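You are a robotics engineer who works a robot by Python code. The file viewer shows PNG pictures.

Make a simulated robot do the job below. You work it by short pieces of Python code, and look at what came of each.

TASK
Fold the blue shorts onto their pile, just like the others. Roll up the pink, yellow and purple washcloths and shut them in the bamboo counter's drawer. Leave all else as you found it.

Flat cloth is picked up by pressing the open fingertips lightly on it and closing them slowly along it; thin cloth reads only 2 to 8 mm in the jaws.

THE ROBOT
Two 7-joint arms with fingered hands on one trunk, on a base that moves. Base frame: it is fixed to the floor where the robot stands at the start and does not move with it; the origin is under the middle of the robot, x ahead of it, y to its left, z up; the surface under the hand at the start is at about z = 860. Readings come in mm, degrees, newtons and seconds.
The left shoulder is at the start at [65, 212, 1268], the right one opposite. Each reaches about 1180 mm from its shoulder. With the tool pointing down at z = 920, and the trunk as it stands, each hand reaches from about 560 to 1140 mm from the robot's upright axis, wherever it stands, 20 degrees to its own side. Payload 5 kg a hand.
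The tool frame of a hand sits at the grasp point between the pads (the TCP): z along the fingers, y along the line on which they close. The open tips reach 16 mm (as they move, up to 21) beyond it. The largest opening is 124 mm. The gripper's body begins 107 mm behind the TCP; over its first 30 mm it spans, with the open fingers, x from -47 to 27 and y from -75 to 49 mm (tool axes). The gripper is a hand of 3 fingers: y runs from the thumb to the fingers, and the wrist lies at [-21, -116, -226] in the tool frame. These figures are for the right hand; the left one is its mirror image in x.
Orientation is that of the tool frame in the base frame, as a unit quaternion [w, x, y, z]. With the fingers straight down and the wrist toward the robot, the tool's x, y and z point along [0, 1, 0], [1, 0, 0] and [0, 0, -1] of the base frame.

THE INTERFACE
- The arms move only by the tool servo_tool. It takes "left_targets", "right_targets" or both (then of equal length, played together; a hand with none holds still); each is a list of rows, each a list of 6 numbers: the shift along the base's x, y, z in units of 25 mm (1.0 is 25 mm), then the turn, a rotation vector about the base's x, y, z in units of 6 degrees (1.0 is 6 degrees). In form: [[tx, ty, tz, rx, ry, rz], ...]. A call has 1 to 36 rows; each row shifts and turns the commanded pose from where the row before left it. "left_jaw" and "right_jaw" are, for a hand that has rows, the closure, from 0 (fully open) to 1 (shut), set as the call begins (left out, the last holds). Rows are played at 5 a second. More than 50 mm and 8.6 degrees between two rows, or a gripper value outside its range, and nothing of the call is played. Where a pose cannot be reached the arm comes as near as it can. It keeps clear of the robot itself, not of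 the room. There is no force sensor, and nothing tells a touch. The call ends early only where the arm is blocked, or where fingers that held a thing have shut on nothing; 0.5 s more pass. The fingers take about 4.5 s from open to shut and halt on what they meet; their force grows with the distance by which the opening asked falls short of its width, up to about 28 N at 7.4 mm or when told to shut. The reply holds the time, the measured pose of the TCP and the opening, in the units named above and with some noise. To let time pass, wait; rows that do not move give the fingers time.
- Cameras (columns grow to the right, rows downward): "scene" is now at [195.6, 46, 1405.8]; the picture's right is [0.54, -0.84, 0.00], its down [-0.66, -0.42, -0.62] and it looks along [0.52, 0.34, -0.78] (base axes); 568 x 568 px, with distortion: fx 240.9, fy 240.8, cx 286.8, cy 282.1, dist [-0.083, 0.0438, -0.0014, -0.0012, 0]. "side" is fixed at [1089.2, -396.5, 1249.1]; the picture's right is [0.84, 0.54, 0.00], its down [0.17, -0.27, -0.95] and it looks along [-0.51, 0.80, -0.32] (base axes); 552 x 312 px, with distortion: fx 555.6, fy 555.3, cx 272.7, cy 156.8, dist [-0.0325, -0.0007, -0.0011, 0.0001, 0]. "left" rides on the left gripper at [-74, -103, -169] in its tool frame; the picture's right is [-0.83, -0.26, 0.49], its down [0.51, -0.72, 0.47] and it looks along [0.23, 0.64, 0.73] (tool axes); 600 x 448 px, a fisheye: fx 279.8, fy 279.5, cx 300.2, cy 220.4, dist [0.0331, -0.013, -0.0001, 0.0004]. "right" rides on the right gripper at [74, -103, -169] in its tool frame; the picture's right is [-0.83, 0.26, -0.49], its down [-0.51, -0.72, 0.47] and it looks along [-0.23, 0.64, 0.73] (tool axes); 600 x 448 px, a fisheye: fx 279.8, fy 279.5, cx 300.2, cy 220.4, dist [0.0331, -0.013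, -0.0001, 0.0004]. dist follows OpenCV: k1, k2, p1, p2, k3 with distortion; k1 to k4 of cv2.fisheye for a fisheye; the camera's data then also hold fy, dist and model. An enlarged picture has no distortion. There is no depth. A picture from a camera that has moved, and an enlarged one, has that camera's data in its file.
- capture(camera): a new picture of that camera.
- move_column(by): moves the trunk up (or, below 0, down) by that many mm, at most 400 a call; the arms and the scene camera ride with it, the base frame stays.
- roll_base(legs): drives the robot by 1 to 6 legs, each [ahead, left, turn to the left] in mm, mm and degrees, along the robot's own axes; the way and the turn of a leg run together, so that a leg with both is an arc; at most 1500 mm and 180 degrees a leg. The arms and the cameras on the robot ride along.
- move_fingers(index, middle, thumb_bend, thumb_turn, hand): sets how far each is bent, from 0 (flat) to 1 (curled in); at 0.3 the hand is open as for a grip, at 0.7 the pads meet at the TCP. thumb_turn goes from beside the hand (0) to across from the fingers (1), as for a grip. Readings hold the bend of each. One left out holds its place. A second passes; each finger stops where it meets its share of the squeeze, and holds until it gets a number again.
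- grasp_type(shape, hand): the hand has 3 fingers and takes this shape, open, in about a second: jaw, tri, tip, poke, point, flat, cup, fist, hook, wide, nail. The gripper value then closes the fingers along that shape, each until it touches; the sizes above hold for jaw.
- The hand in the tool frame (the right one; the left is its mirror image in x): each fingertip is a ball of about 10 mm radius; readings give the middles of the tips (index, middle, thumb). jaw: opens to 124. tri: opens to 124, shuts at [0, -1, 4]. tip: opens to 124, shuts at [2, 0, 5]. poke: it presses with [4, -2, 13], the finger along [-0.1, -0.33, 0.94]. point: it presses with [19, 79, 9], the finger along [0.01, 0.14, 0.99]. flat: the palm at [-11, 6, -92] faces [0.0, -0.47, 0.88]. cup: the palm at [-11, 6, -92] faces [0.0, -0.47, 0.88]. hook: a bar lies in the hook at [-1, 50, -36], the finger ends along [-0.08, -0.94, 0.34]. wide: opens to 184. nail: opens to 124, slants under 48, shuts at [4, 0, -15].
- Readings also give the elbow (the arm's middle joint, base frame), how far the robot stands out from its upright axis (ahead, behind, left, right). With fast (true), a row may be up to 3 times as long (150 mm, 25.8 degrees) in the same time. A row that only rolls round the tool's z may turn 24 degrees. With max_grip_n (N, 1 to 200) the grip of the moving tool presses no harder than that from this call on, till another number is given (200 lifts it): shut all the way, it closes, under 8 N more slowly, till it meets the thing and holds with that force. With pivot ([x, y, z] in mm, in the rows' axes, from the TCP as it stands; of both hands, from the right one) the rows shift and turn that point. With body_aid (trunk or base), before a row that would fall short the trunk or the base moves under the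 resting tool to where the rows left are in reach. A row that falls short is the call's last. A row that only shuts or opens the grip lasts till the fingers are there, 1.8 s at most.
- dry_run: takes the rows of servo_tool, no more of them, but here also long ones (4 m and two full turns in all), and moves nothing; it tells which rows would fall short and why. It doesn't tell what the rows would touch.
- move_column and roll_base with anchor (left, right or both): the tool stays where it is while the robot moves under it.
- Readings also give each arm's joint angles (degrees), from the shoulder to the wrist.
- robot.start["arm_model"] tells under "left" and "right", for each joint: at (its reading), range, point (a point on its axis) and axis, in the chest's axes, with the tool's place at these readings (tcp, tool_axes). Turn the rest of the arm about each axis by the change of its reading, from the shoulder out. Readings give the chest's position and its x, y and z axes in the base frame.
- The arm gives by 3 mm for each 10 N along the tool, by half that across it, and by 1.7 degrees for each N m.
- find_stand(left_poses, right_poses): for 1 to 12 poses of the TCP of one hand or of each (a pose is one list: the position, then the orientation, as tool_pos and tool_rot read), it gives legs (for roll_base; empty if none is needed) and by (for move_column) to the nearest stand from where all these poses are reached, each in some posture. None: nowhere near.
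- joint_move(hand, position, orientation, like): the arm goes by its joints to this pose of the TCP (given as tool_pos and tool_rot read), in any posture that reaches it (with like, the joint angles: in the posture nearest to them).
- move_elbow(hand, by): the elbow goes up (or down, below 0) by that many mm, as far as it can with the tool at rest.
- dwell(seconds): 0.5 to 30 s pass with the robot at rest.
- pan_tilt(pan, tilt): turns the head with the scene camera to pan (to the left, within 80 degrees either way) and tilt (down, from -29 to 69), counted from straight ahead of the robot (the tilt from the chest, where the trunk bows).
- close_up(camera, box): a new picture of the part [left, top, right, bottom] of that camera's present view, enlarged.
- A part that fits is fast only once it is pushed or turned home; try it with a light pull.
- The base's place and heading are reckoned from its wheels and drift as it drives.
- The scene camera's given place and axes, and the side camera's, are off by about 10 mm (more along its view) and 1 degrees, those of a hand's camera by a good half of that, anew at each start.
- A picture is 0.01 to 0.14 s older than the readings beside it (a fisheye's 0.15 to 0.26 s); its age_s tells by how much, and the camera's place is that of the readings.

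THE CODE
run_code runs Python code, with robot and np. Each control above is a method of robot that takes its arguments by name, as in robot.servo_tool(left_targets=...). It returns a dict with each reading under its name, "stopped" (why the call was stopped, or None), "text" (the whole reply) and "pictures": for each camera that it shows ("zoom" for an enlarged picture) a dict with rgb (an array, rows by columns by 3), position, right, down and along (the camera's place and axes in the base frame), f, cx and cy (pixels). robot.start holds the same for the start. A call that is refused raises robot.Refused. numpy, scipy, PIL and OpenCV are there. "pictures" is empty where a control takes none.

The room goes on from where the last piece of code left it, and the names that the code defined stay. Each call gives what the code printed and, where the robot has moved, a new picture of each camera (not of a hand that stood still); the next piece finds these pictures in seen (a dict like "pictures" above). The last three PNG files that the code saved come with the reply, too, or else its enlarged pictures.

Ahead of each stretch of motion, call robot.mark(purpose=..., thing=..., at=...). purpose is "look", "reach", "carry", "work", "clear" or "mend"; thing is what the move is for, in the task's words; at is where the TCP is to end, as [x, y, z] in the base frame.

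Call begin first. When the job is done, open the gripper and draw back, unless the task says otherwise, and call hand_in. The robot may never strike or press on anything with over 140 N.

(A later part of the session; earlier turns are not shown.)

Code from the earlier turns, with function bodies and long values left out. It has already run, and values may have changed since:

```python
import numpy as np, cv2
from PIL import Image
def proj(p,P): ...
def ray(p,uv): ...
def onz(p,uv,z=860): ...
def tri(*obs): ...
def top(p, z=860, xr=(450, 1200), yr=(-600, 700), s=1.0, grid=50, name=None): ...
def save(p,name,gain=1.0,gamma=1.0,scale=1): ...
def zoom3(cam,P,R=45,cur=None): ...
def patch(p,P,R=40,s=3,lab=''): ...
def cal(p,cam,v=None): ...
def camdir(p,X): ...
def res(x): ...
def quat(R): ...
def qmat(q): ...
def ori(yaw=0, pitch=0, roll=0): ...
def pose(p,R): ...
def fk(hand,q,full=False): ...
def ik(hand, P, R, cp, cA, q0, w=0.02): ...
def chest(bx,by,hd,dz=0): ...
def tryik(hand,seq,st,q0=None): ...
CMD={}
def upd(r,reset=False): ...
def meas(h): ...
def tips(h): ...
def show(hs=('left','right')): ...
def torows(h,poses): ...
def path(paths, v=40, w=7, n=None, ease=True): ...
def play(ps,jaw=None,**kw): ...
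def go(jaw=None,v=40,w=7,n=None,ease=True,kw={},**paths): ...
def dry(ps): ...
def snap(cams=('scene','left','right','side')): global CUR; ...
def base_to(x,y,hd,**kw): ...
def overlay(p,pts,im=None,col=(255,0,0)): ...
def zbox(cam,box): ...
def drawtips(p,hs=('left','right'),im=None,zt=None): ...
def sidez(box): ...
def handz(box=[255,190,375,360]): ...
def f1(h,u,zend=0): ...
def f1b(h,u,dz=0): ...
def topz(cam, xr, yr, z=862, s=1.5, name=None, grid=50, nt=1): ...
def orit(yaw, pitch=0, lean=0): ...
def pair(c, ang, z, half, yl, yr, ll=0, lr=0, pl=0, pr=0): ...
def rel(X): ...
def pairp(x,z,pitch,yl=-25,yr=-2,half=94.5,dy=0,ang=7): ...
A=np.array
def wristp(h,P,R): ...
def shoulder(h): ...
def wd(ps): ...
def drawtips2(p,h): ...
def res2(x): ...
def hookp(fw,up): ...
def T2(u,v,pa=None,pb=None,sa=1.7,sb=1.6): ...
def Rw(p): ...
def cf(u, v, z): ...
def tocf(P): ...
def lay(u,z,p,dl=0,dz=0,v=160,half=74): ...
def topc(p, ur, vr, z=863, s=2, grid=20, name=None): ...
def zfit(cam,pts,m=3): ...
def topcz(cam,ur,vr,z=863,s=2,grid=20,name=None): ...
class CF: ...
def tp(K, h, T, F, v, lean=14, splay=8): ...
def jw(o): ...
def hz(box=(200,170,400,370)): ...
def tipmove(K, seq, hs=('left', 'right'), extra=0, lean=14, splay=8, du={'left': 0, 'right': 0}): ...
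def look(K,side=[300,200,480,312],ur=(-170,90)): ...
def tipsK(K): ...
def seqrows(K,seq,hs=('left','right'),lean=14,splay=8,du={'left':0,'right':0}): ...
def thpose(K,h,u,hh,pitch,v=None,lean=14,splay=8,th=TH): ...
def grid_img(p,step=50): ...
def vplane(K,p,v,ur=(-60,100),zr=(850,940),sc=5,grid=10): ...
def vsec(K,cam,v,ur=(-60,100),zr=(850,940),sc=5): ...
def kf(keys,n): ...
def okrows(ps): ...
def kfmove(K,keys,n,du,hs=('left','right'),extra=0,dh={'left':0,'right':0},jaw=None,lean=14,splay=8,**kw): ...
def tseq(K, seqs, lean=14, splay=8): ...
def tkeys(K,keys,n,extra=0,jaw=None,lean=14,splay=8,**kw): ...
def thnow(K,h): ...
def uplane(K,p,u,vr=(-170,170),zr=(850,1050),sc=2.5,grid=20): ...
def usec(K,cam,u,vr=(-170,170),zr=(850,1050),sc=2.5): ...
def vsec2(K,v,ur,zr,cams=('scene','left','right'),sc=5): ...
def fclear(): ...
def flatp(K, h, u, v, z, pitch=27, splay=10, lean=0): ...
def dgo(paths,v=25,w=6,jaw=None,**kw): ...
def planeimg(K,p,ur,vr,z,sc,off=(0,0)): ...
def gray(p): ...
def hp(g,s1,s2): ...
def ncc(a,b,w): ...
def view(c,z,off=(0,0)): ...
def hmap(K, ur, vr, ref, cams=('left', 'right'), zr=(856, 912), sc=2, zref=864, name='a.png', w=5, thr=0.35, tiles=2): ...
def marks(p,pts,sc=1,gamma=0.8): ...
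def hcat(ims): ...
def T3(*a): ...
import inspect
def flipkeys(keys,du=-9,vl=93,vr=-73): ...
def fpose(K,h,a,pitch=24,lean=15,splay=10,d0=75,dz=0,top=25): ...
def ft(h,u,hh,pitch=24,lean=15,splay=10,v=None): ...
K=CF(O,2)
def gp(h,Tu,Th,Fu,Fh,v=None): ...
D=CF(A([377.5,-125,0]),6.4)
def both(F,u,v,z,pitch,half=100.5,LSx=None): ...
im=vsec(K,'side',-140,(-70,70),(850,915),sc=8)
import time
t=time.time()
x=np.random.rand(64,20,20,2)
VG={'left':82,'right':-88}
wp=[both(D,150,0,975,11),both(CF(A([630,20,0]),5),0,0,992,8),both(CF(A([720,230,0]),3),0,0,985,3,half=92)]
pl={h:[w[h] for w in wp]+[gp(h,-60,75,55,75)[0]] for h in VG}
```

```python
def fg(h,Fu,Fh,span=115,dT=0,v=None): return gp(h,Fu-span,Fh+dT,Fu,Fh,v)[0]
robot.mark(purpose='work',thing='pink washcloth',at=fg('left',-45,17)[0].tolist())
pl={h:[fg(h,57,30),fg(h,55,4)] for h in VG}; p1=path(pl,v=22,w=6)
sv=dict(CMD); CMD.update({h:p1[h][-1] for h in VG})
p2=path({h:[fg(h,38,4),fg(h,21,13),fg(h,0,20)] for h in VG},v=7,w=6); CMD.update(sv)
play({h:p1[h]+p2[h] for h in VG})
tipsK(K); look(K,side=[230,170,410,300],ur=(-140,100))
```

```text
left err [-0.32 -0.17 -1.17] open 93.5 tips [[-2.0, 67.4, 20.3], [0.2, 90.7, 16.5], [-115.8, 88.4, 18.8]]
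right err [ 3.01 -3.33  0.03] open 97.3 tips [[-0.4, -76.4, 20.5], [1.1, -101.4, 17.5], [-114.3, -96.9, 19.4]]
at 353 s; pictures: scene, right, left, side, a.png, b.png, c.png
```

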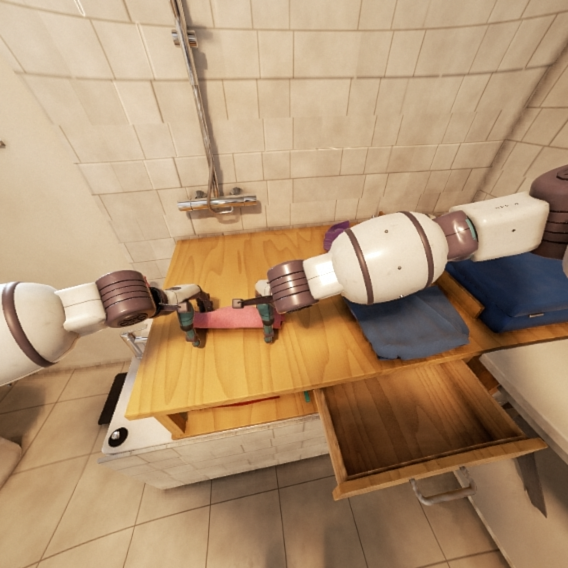

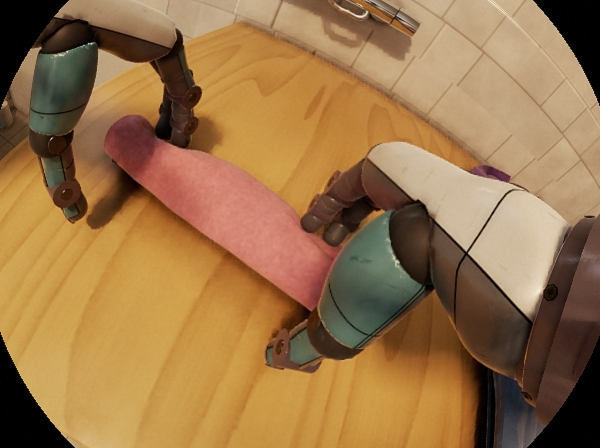

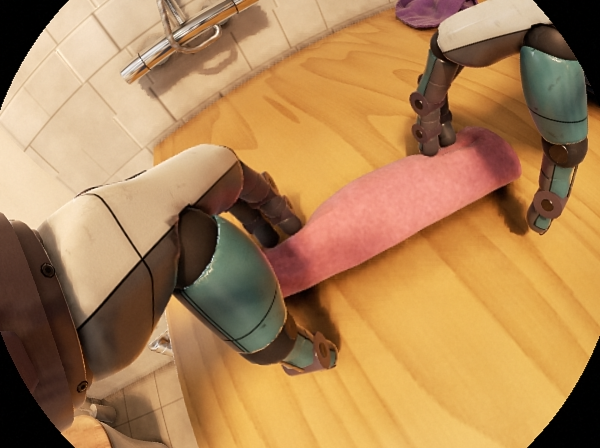

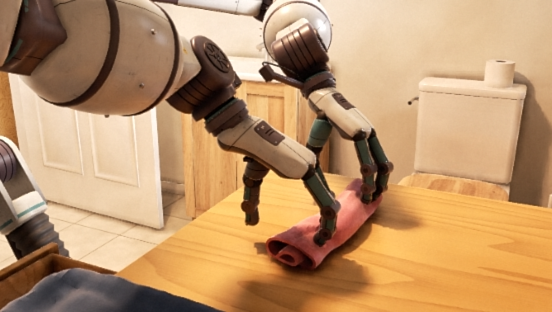

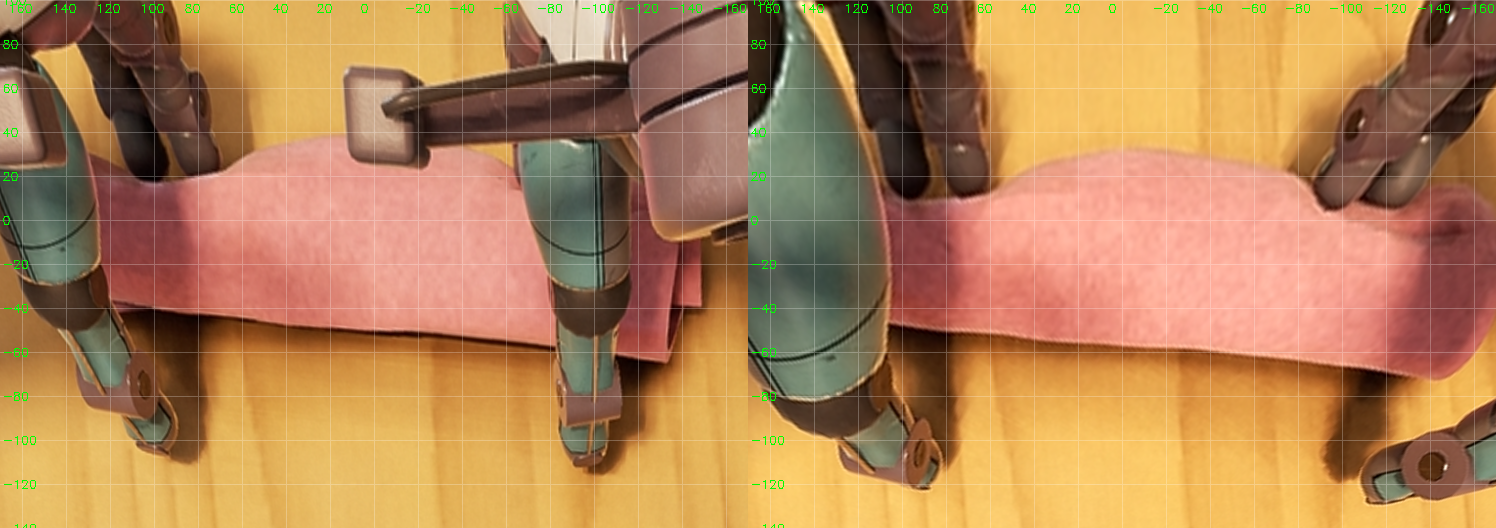

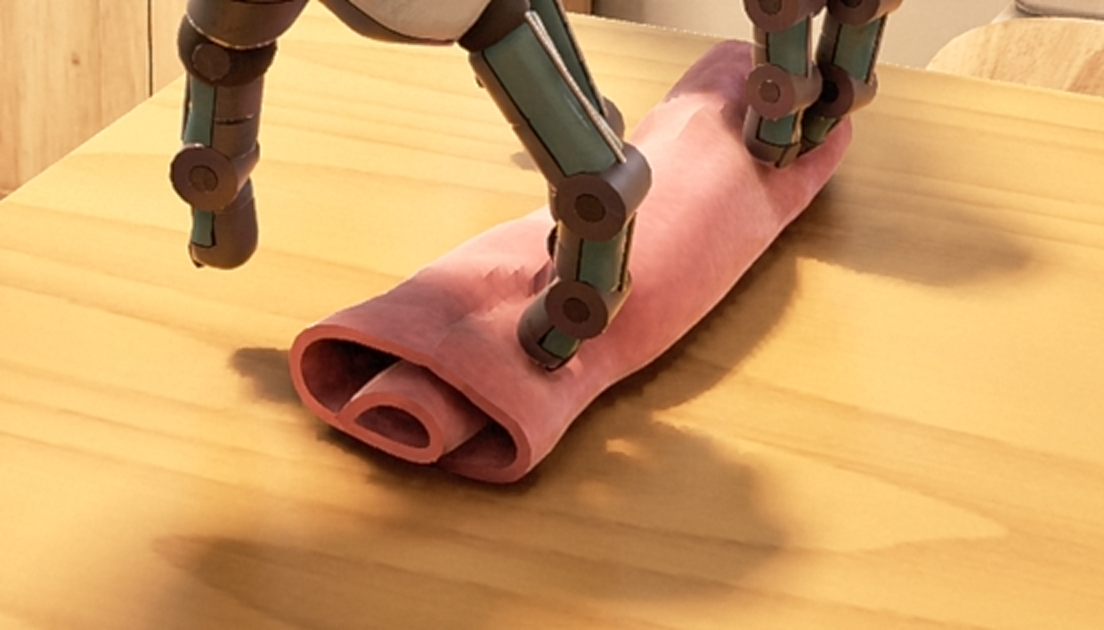

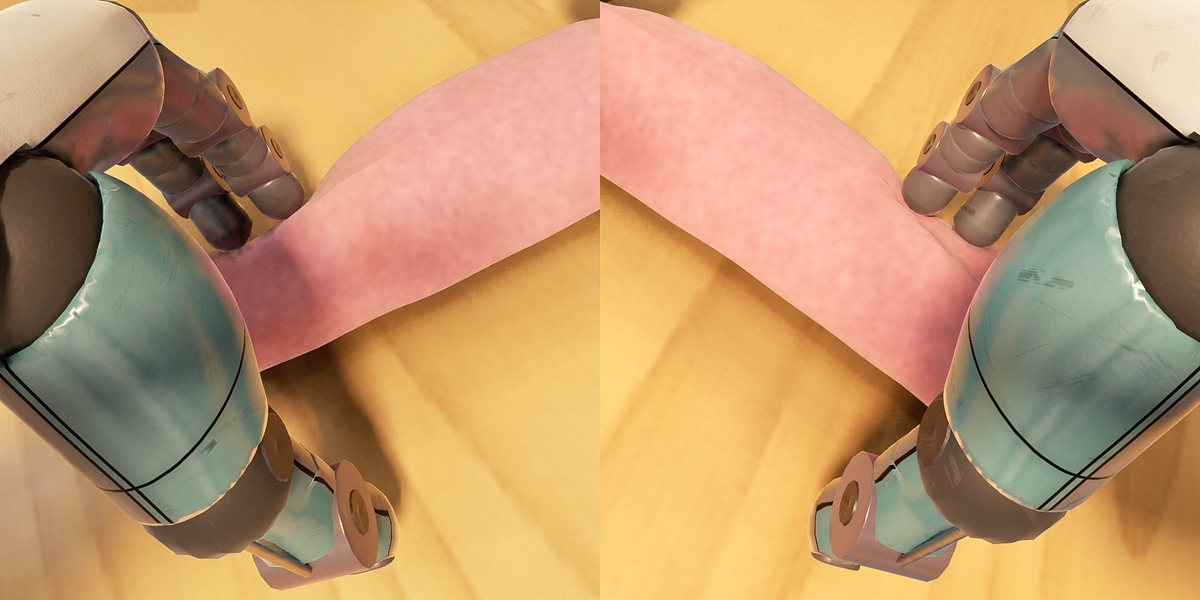

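```python
dgo({h:[fg(h,-14,22),fg(h,-30,22)] for h in VG},v=7,w=6)
tipsK(K); look(K,side=[220,170,400,300],ur=(-140,100))
```

```text
left err [ 0.16 -0.13 -1.47] open 93.5 tips [[-31.5, 67.4, 22.0], [-28.3, 90.7, 17.4], [-145.3, 88.4, 20.5]]
right err [ 2.79 -3.38 -0.07] open 97.3 tips [[-30.7, -76.4, 22.4], [-29.1, -101.4, 19.4], [-144.5, -97.0, 21.3]]
at 354 s; pictures: scene, right, left, side, a.png, b.png, c.png
```

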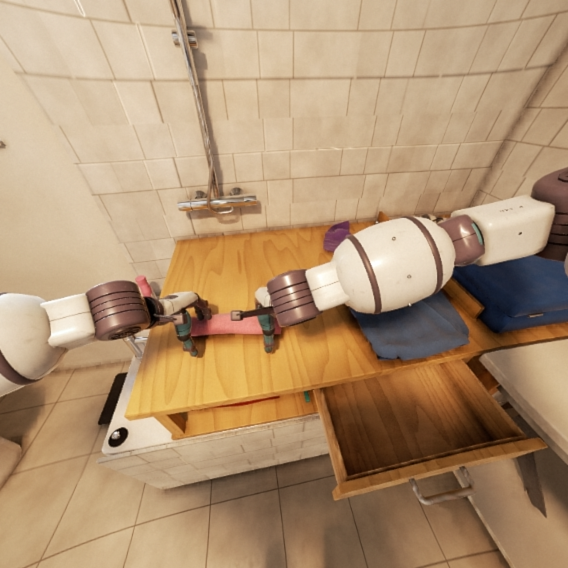

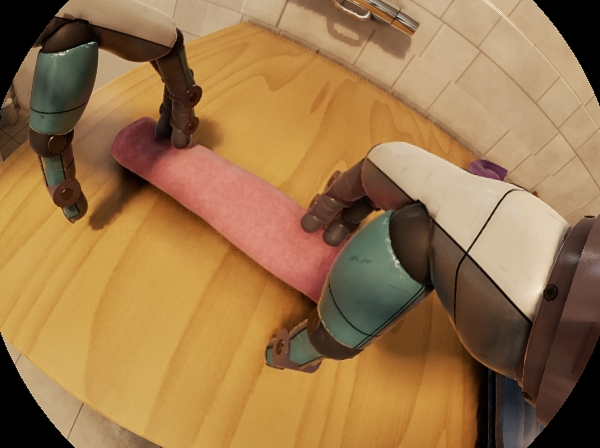

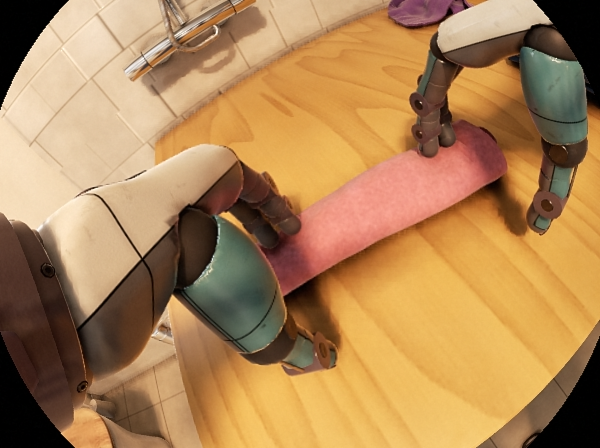

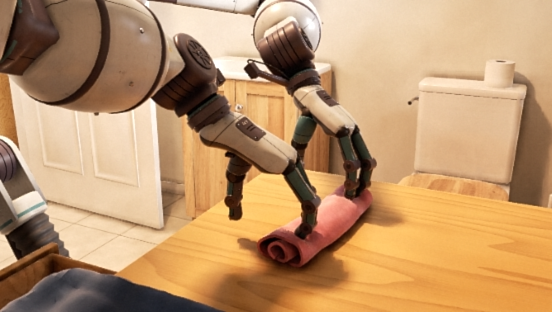

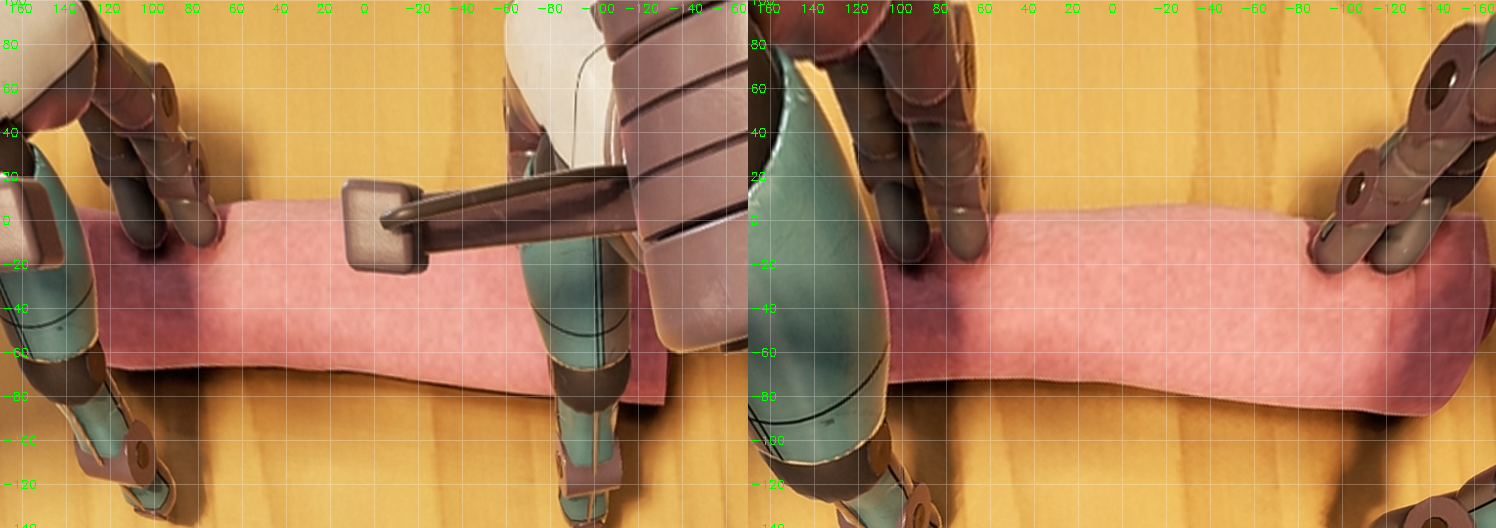

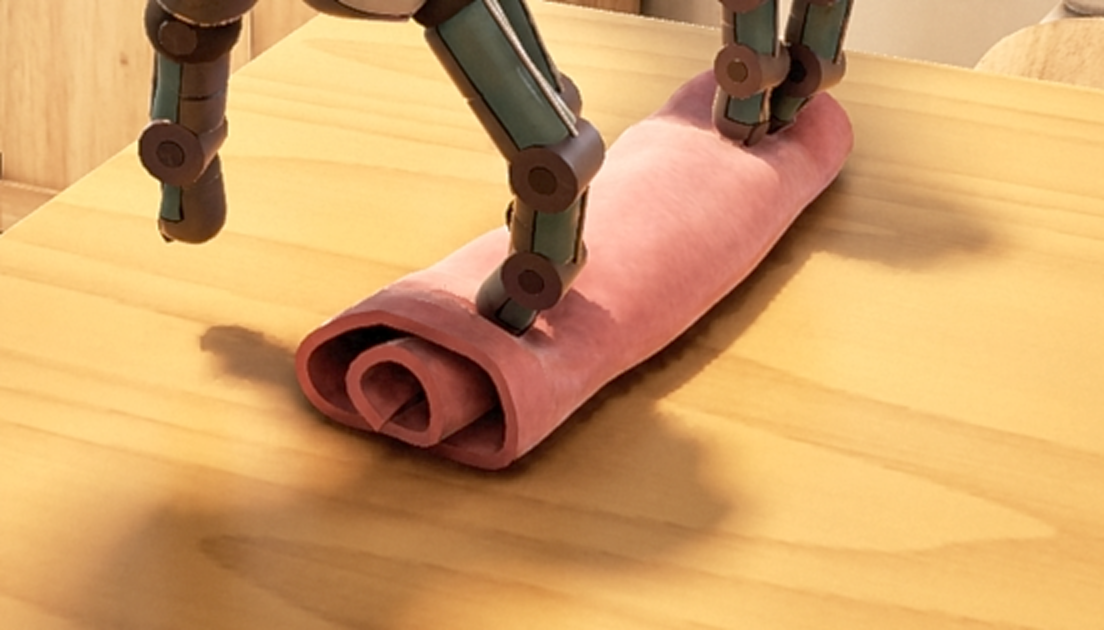

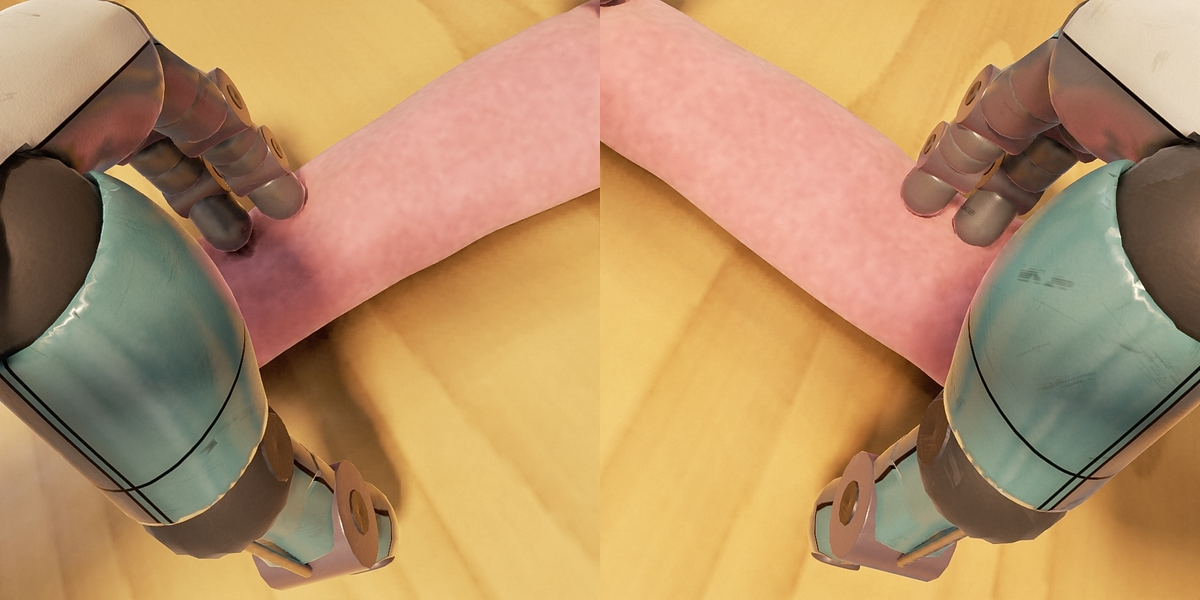

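```python
Image.fromarray(vsec(K,'side',-140,(-110,30),(850,915),sc=6)).save('d0.png')
robot.mark(purpose='reach',thing='pink washcloth',at=fg('left',10,4)[0].tolist())
dgo({h:[fg(h,-30,34),fg(h,-18,44),fg(h,4,38),fg(h,12,20)] for h in VG},v=10,w=6)
tipsK(K); look(K,side=[220,170,400,300],ur=(-140,100))
Image.fromarray(np.vstack([np.asarray(Image.open('d0.png')),vsec(K,'side',-140,(-110,30),(850,915),sc=6)])).save('c.png')
```

```text
left err [-0.11 -0.19 -1.17] open 93.5 tips [[10.2, 67.3, 20.2], [13.4, 90.6, 15.7], [-103.6, 88.3, 18.9]]
right err [ 3.12 -3.54 -0.27] open 97.3 tips [[11.6, -76.5, 20.3], [13.2, -101.4, 17.2], [-102.1, -97.3, 19.1]]
at 357 s; pictures: scene, right, left, side, a.png, b.png, c.png
```

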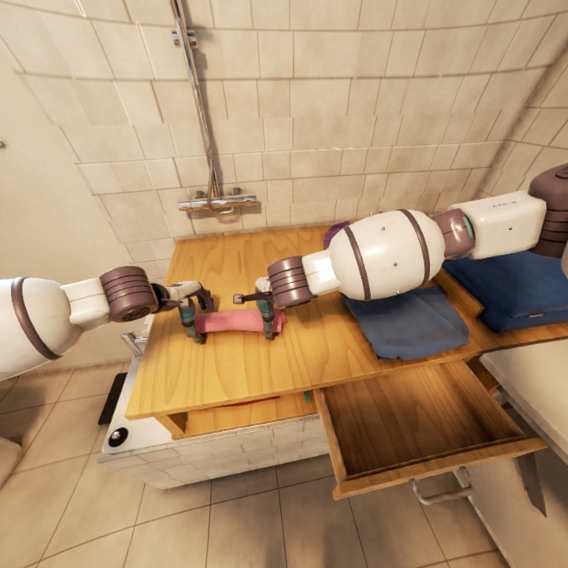

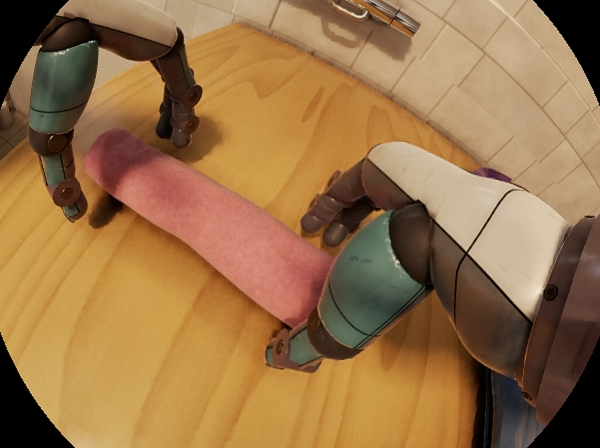

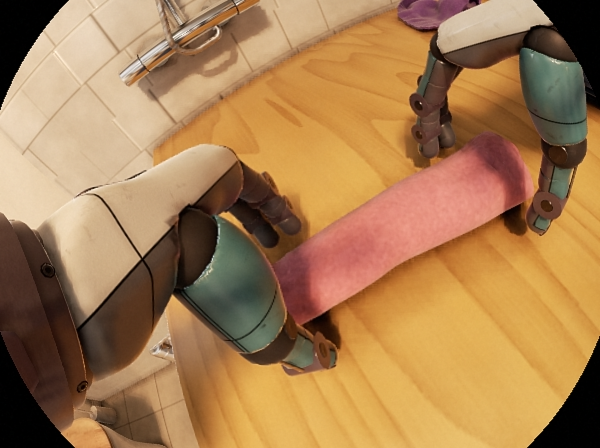

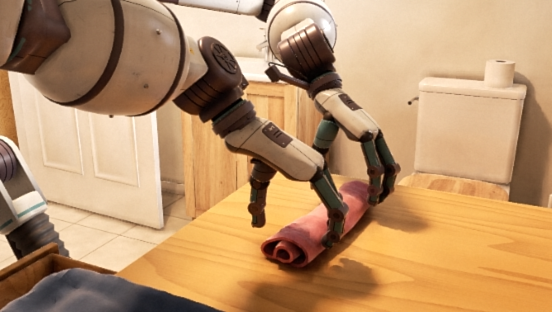

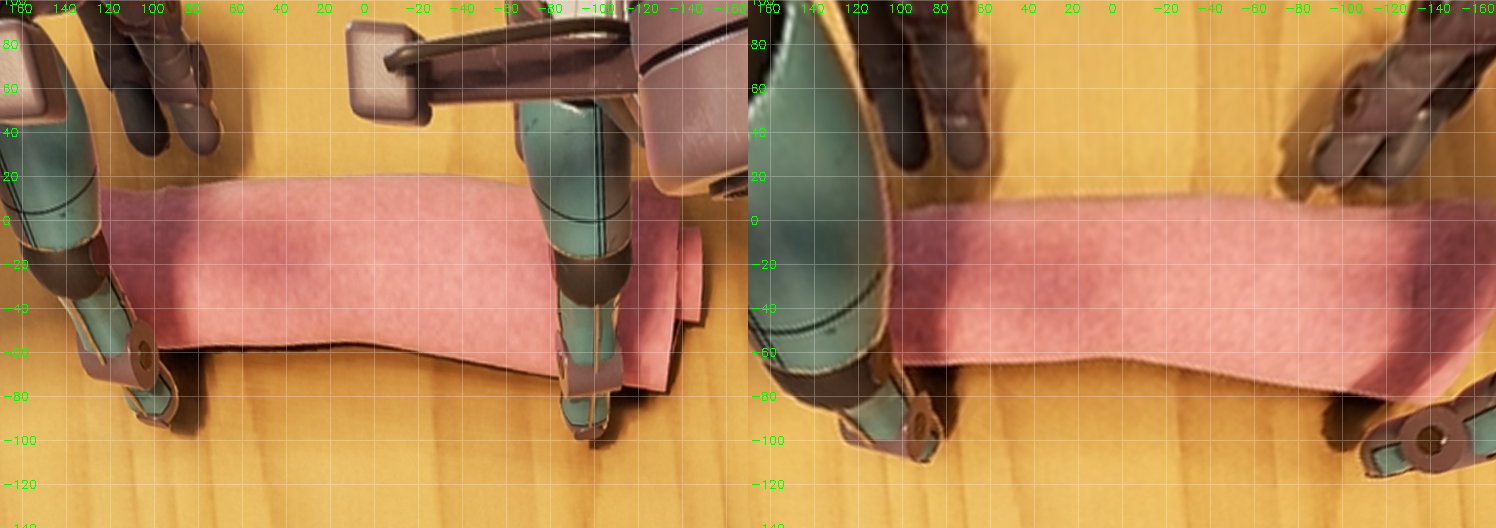

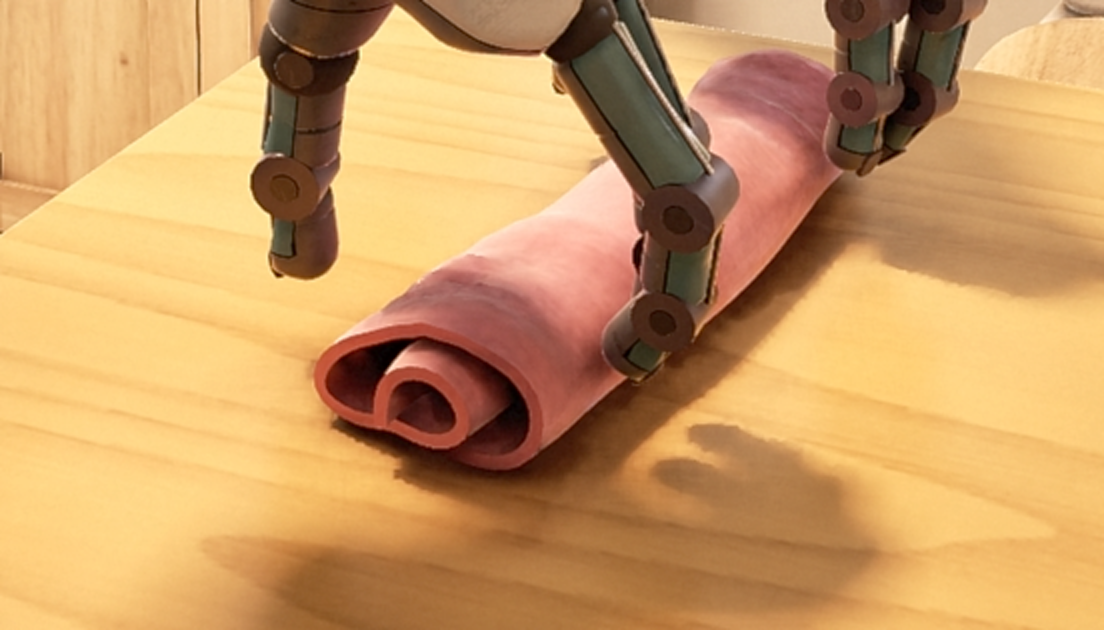

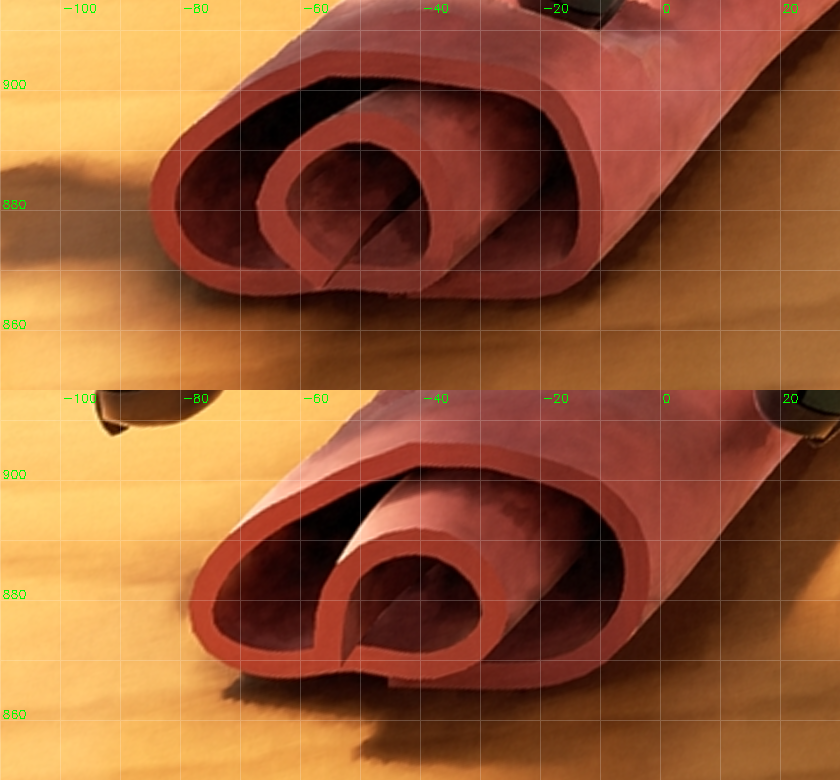

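```python
VG={'left':84,'right':-92}; UC={'left':-38,'right':-42}
robot.mark(purpose='work',thing='pink washcloth',at=gp('left',-95,6,19,2)[0][0].tolist())
ps={}
for h in VG:
    u=UC[h]; a=gp(h,u-57,6.5,u+57,2.5)[0]; b=gp(h,u-28,6.5,u+28,2.5)[0]
    s=path({h:[a]},n=3,ease=False)[h]; sv=CMD[h]; CMD[h]=a; s+=[a]*2+path({h:[b]},n=6,ease=False)[h]+[b]*2; CMD[h]=sv; ps[h]=s
play(ps,jaw={h:jw(48) for h in VG})
tipsK(K); look(K,side=[220,170,400,300],ur=(-140,100))
Image.fromarray(vsec(K,'side',-140,(-110,30),(850,925),sc=6)).save('c.png')
```

```text
left err [-0.43 -0.16 -1.52] open 26.2 tips [[-19.0, 73.9, 2.8], [-15.8, 96.6, -0.6], [-63.3, 85.5, 5.6]]
right err [ 2.28 -3.28 -0.02] open 20.9 tips [[-26.6, -84.8, 5.3], [-24.0, -110.0, 1.3], [-66.4, -97.8, 5.7]]
at 360 s; pictures: scene, right, left, side, a.png, b.png, c.png
```

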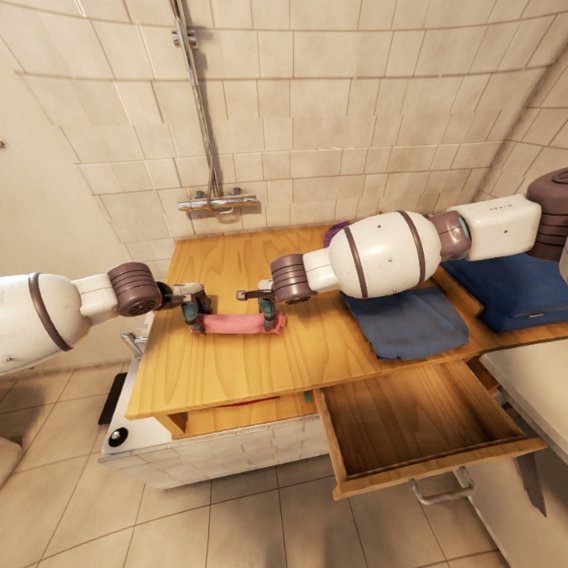

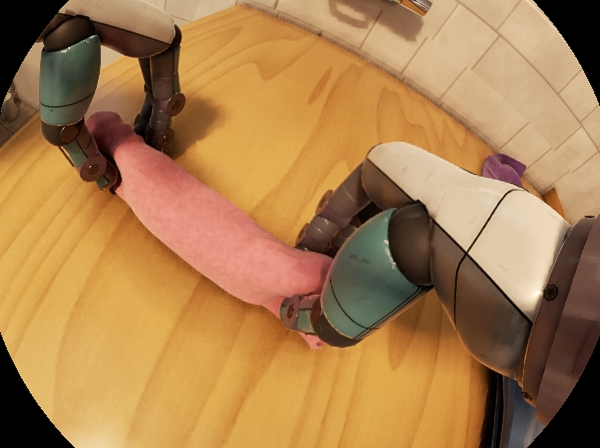

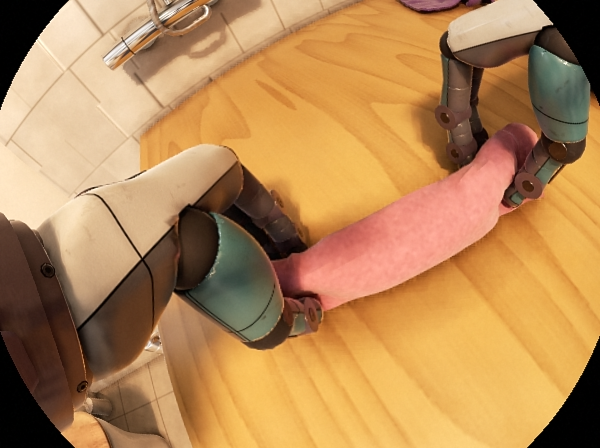

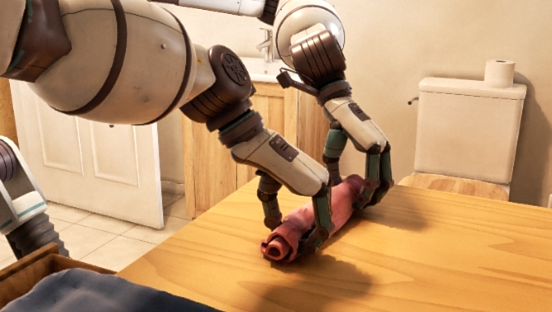

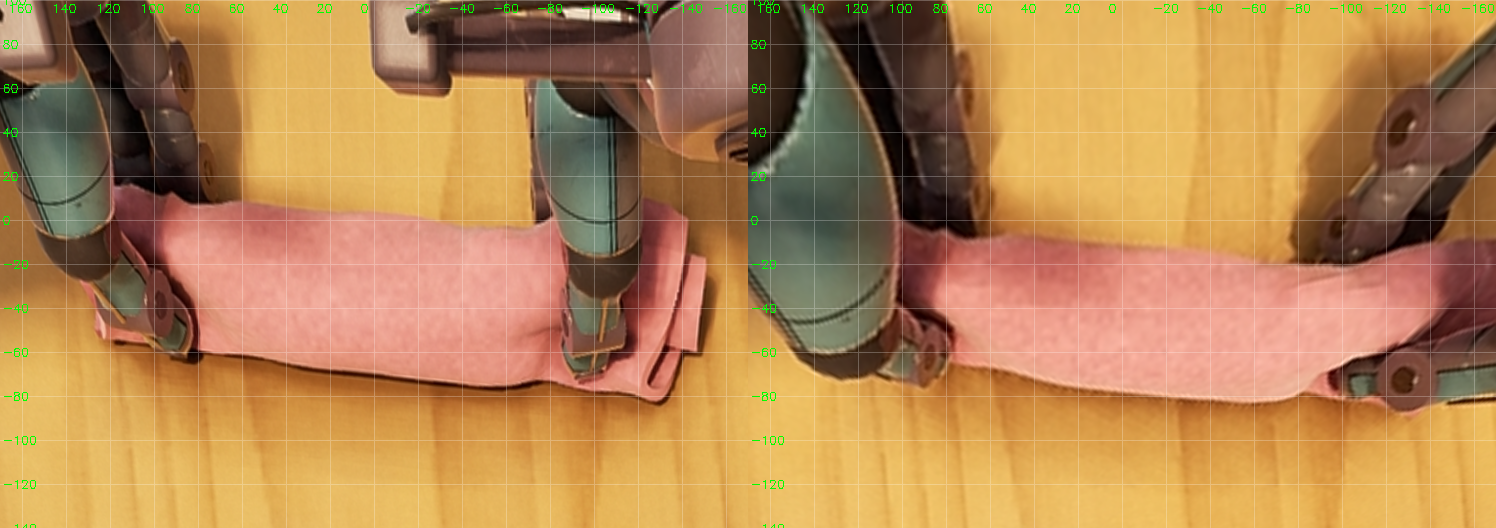

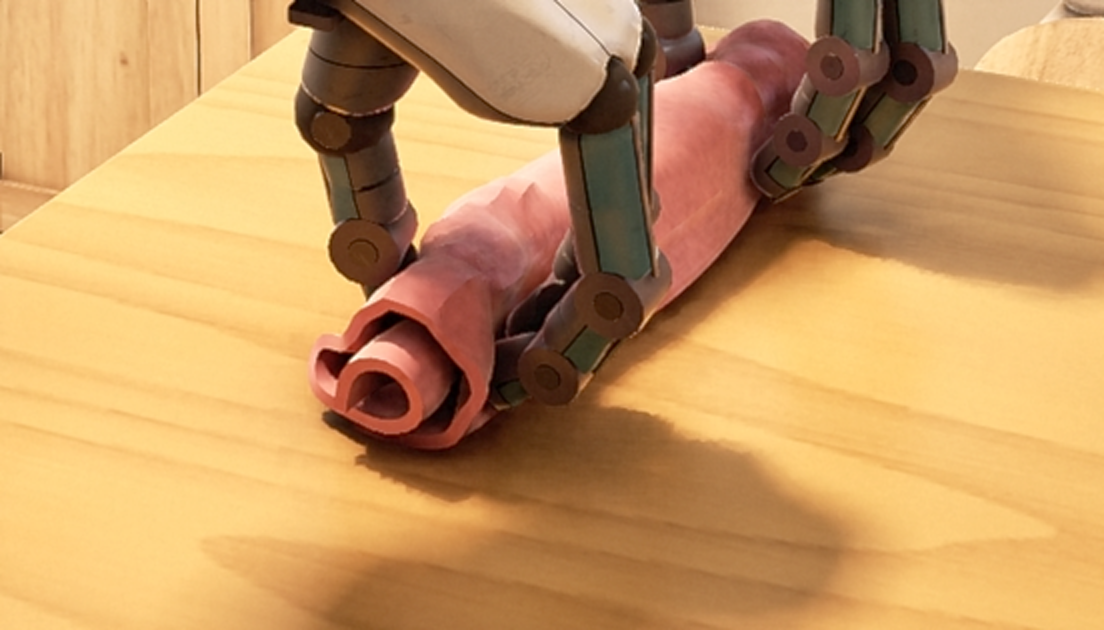

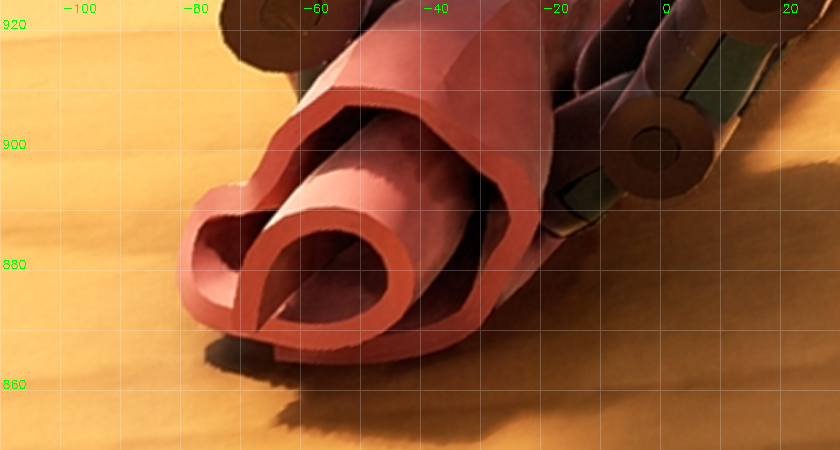

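```python
robot.mark(purpose='carry',thing='pink washcloth',at=both(D,140,0,756,22)['left'][0].tolist())
ps={h:[CMD[h]]*6 for h in VG}
play(ps,jaw={h:1.0 for h in VG},max_grip_n=8)
tipsK(K)
dgo({h:[(CMD[h][0]+A([0,0,45.]),CMD[h][1])] for h in VG},v=12,w=6)
tipsK(K); look(K,side=[220,140,400,290],ur=(-140,100))
```

```text
left err [-0.53 -0.26 -1.32] open 14.8 tips [[-24.0, 72.5, 2.6], [-20.9, 96.7, 0.6], [-55.0, 84.9, 5.6]]
right err [ 2.28 -3.28  0.08] open 8.7 tips [[-32.7, -85.1, 3.9], [-30.6, -108.8, 1.4], [-60.7, -96.7, 7.7]]
left err [-0.13  0.04 -1.32] open 14.1 tips [[-24.3, 73.8, 49.0], [-22.6, 98.1, 45.4], [-54.6, 85.2, 50.7]]
right err [ 2.28 -3.58 -0.12] open 5.3 tips [[-33.0, -87.3, 49.0], [-31.6, -110.4, 44.6], [-61.2, -96.4, 50.4]]
at 364 s; pictures: scene, right, left, side, a.png, b.png, c.png
```

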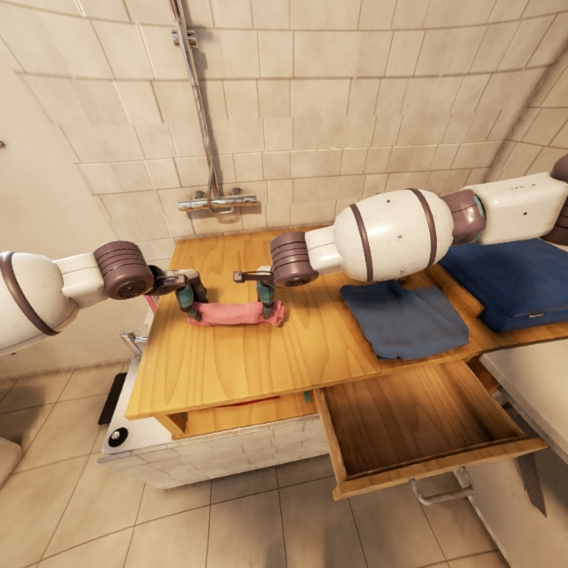

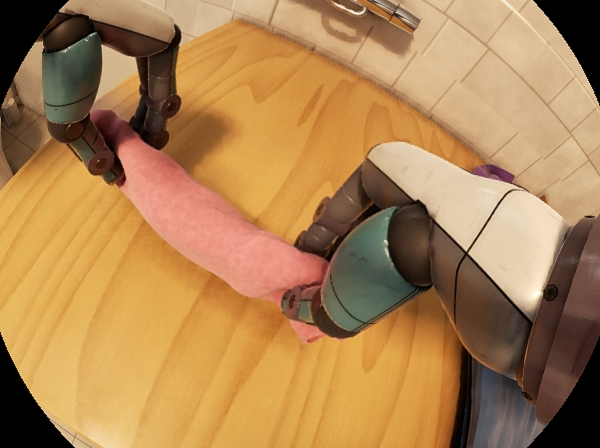

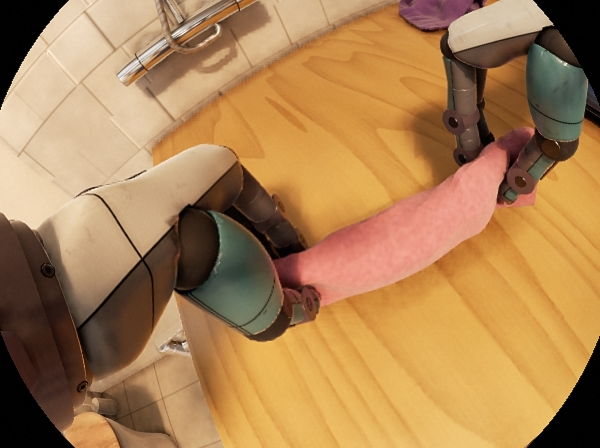

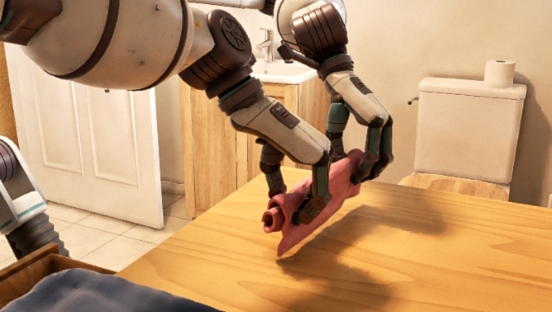

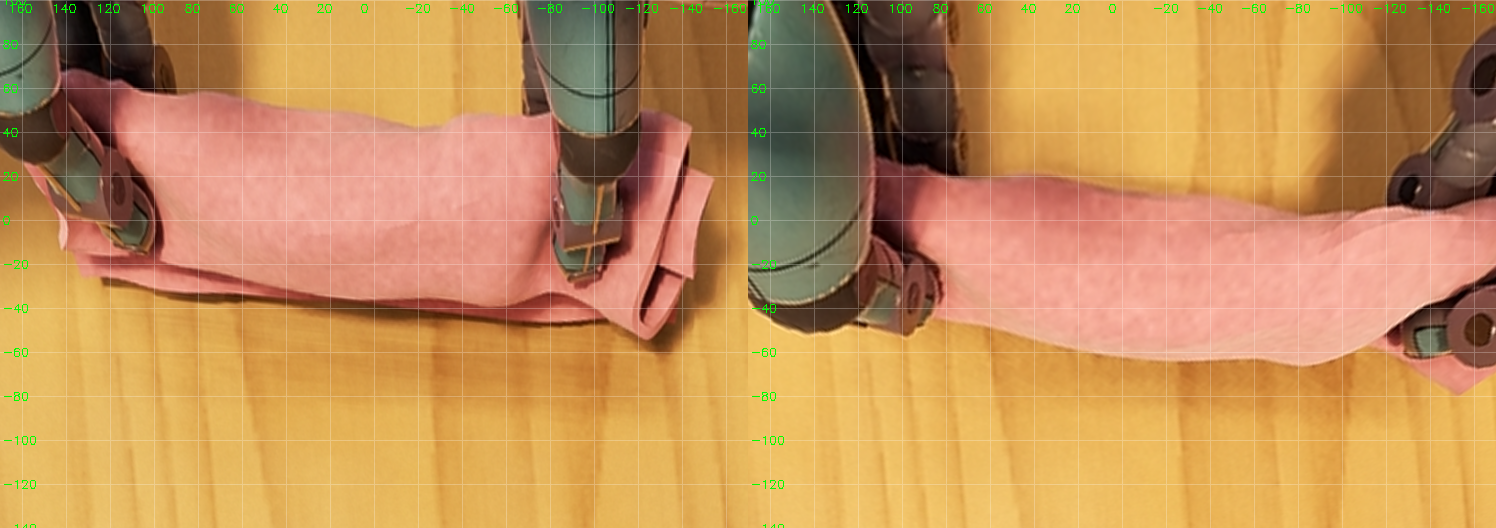

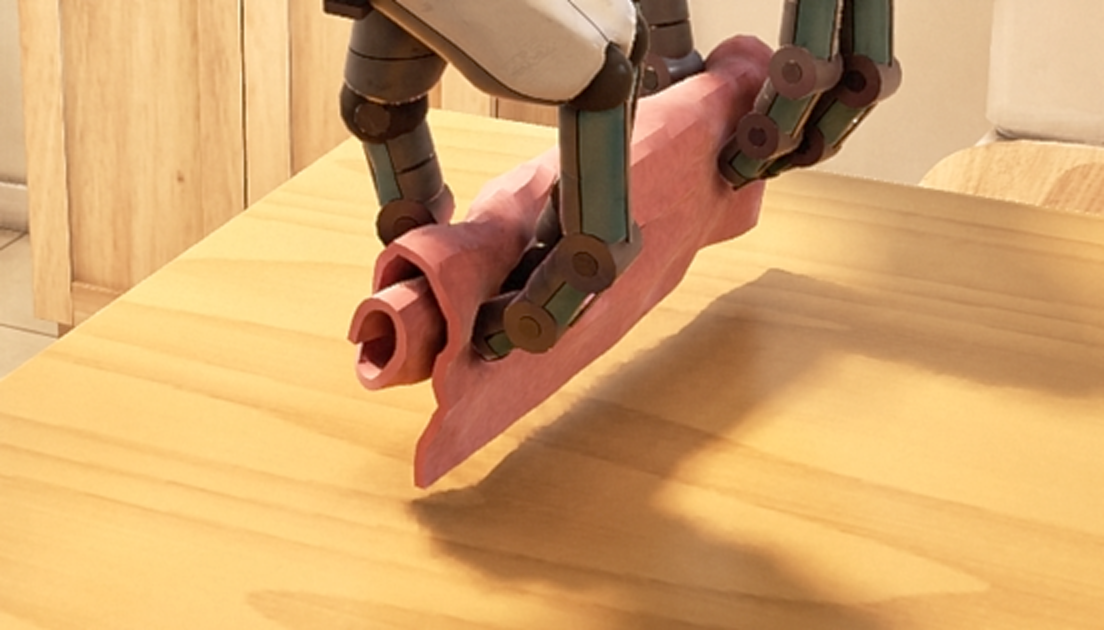

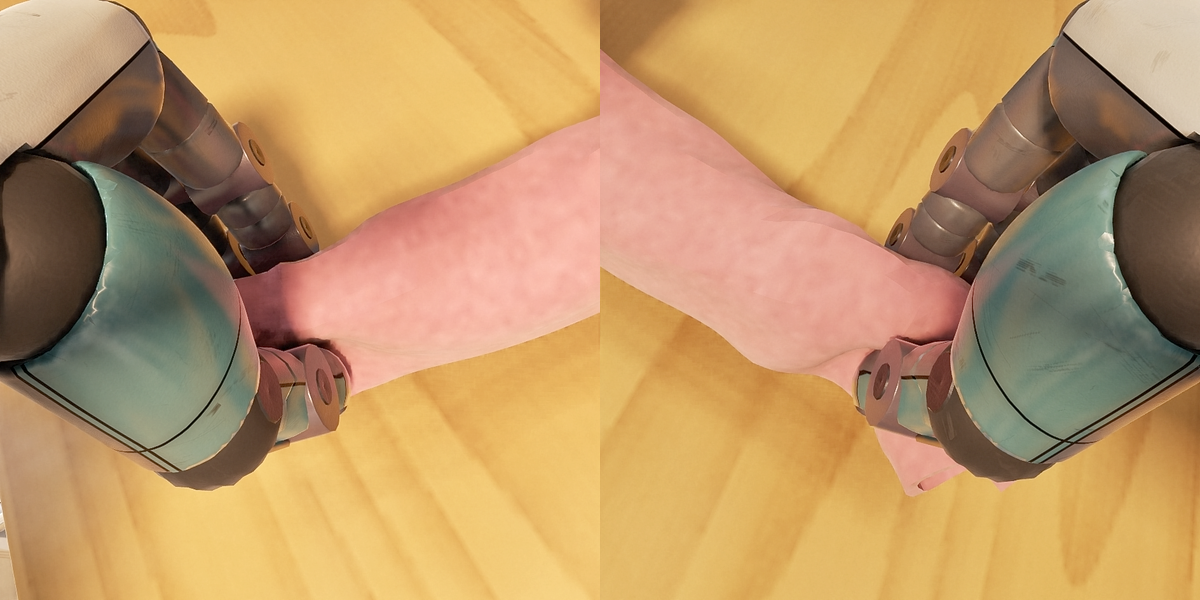

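```python
HALF=88
wp=[both(CF(A([690,230,0]),3),0,0,1000,0,half=HALF),both(CF(A([625,30,0]),5),0,0,1012,-2,half=HALF),both(D,150,3,1000,-6,half=HALF),both(D,70,3,915,-14,half=HALF)]
fin=[both(D,45,3,850,-20,half=HALF),both(D,42,3,808,-24,half=HALF),both(D,62,3,765,-24,half=HALF)]
ps=path({h:[w[h] for w in wp+fin] for h in VG},v=30,w=6)
d=robot.dry_run(**{h+'_targets':torows(h,ps[h]) for h in ps}); print(d['text'])
dgo({h:[w[h] for w in wp] for h in VG},v=26,w=6)
show(); fclear()
C=snap(); save(hz((150,100,450,400)),'c.png',gamma=0.8)
```

```text
every row is in reach
left fingertips at the last pose, as now bent (base frame): [[441.0, -37.0, 756.0], [439.0, -14.0, 752.0], [412.0, -29.0, 768.0]]
right fingertips at the last pose, as now bent (base frame): [[457.0, -196.0, 764.0], [459.0, -219.0, 760.0], [432.0, -209.0, 775.0]]
t 369.6 stopped None base [58.7, 182.7, 7.5] chest [106.0, 188.8, 1275.0]
left [436.5 -26.4 913.7] err [-0.42  0.36 -1.3 ] rot err [-0.24  0.23  0.18] open 9.9 bend [0.69, 0.68, 0.66, 1.0] 
   tips [[-9.2, 12.3, 5.0], [16.4, 13.1, 5.0], [0.5, -18.8, 3.7]] world [[447.8, -36.2, 907.6], [447.4, -11.0, 903.2], [417.3, -26.7, 914.4]] 
   q [97.5, 1.5, -95.7, 127.2, 47.3, -99.5, 119.7] elbow [553.0, 436.0, 1121.1]
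right [ 457.9 -204.6  921.3] err [ 1.36 -2.93  0.  ] rot err [-0.22  0.53  0.13] open 3.8 bend [0.7, 0.7, 0.65, 1.0] 
   tips [[8.6, 7.9, 5.2], [-16.1, 8.4, 5.3], [0.5, -20.3, 3.9]] world [[462.5, -194.0, 915.8], [467.3, -217.9, 911.7], [437.5, -208.0, 922.4]] 
   q [129.4, 118.6, -117.5, 140.7, 73.8, -61.5, 23.2] elbow [17.8, -474.9, 1200.1]
left elbow [ 553.  436. 1121.] bulge [ 438.  177. 1142.] low 1057 wrist [ 374.   32. 1154.] q [97.5, 1.5, -95.7, 127.2, 47.3, -99.5, 119.7]
right elbow [  18. -475. 1200.] bulge [ 269. -346. 1176.] low 1091 wrist [ 411. -274. 1162.] q [129.4, 118.6, -117.5, 140.7, 73.8, -61.5, 23.2]
at 370 s; pictures: scene, right, left, side, c.png
```

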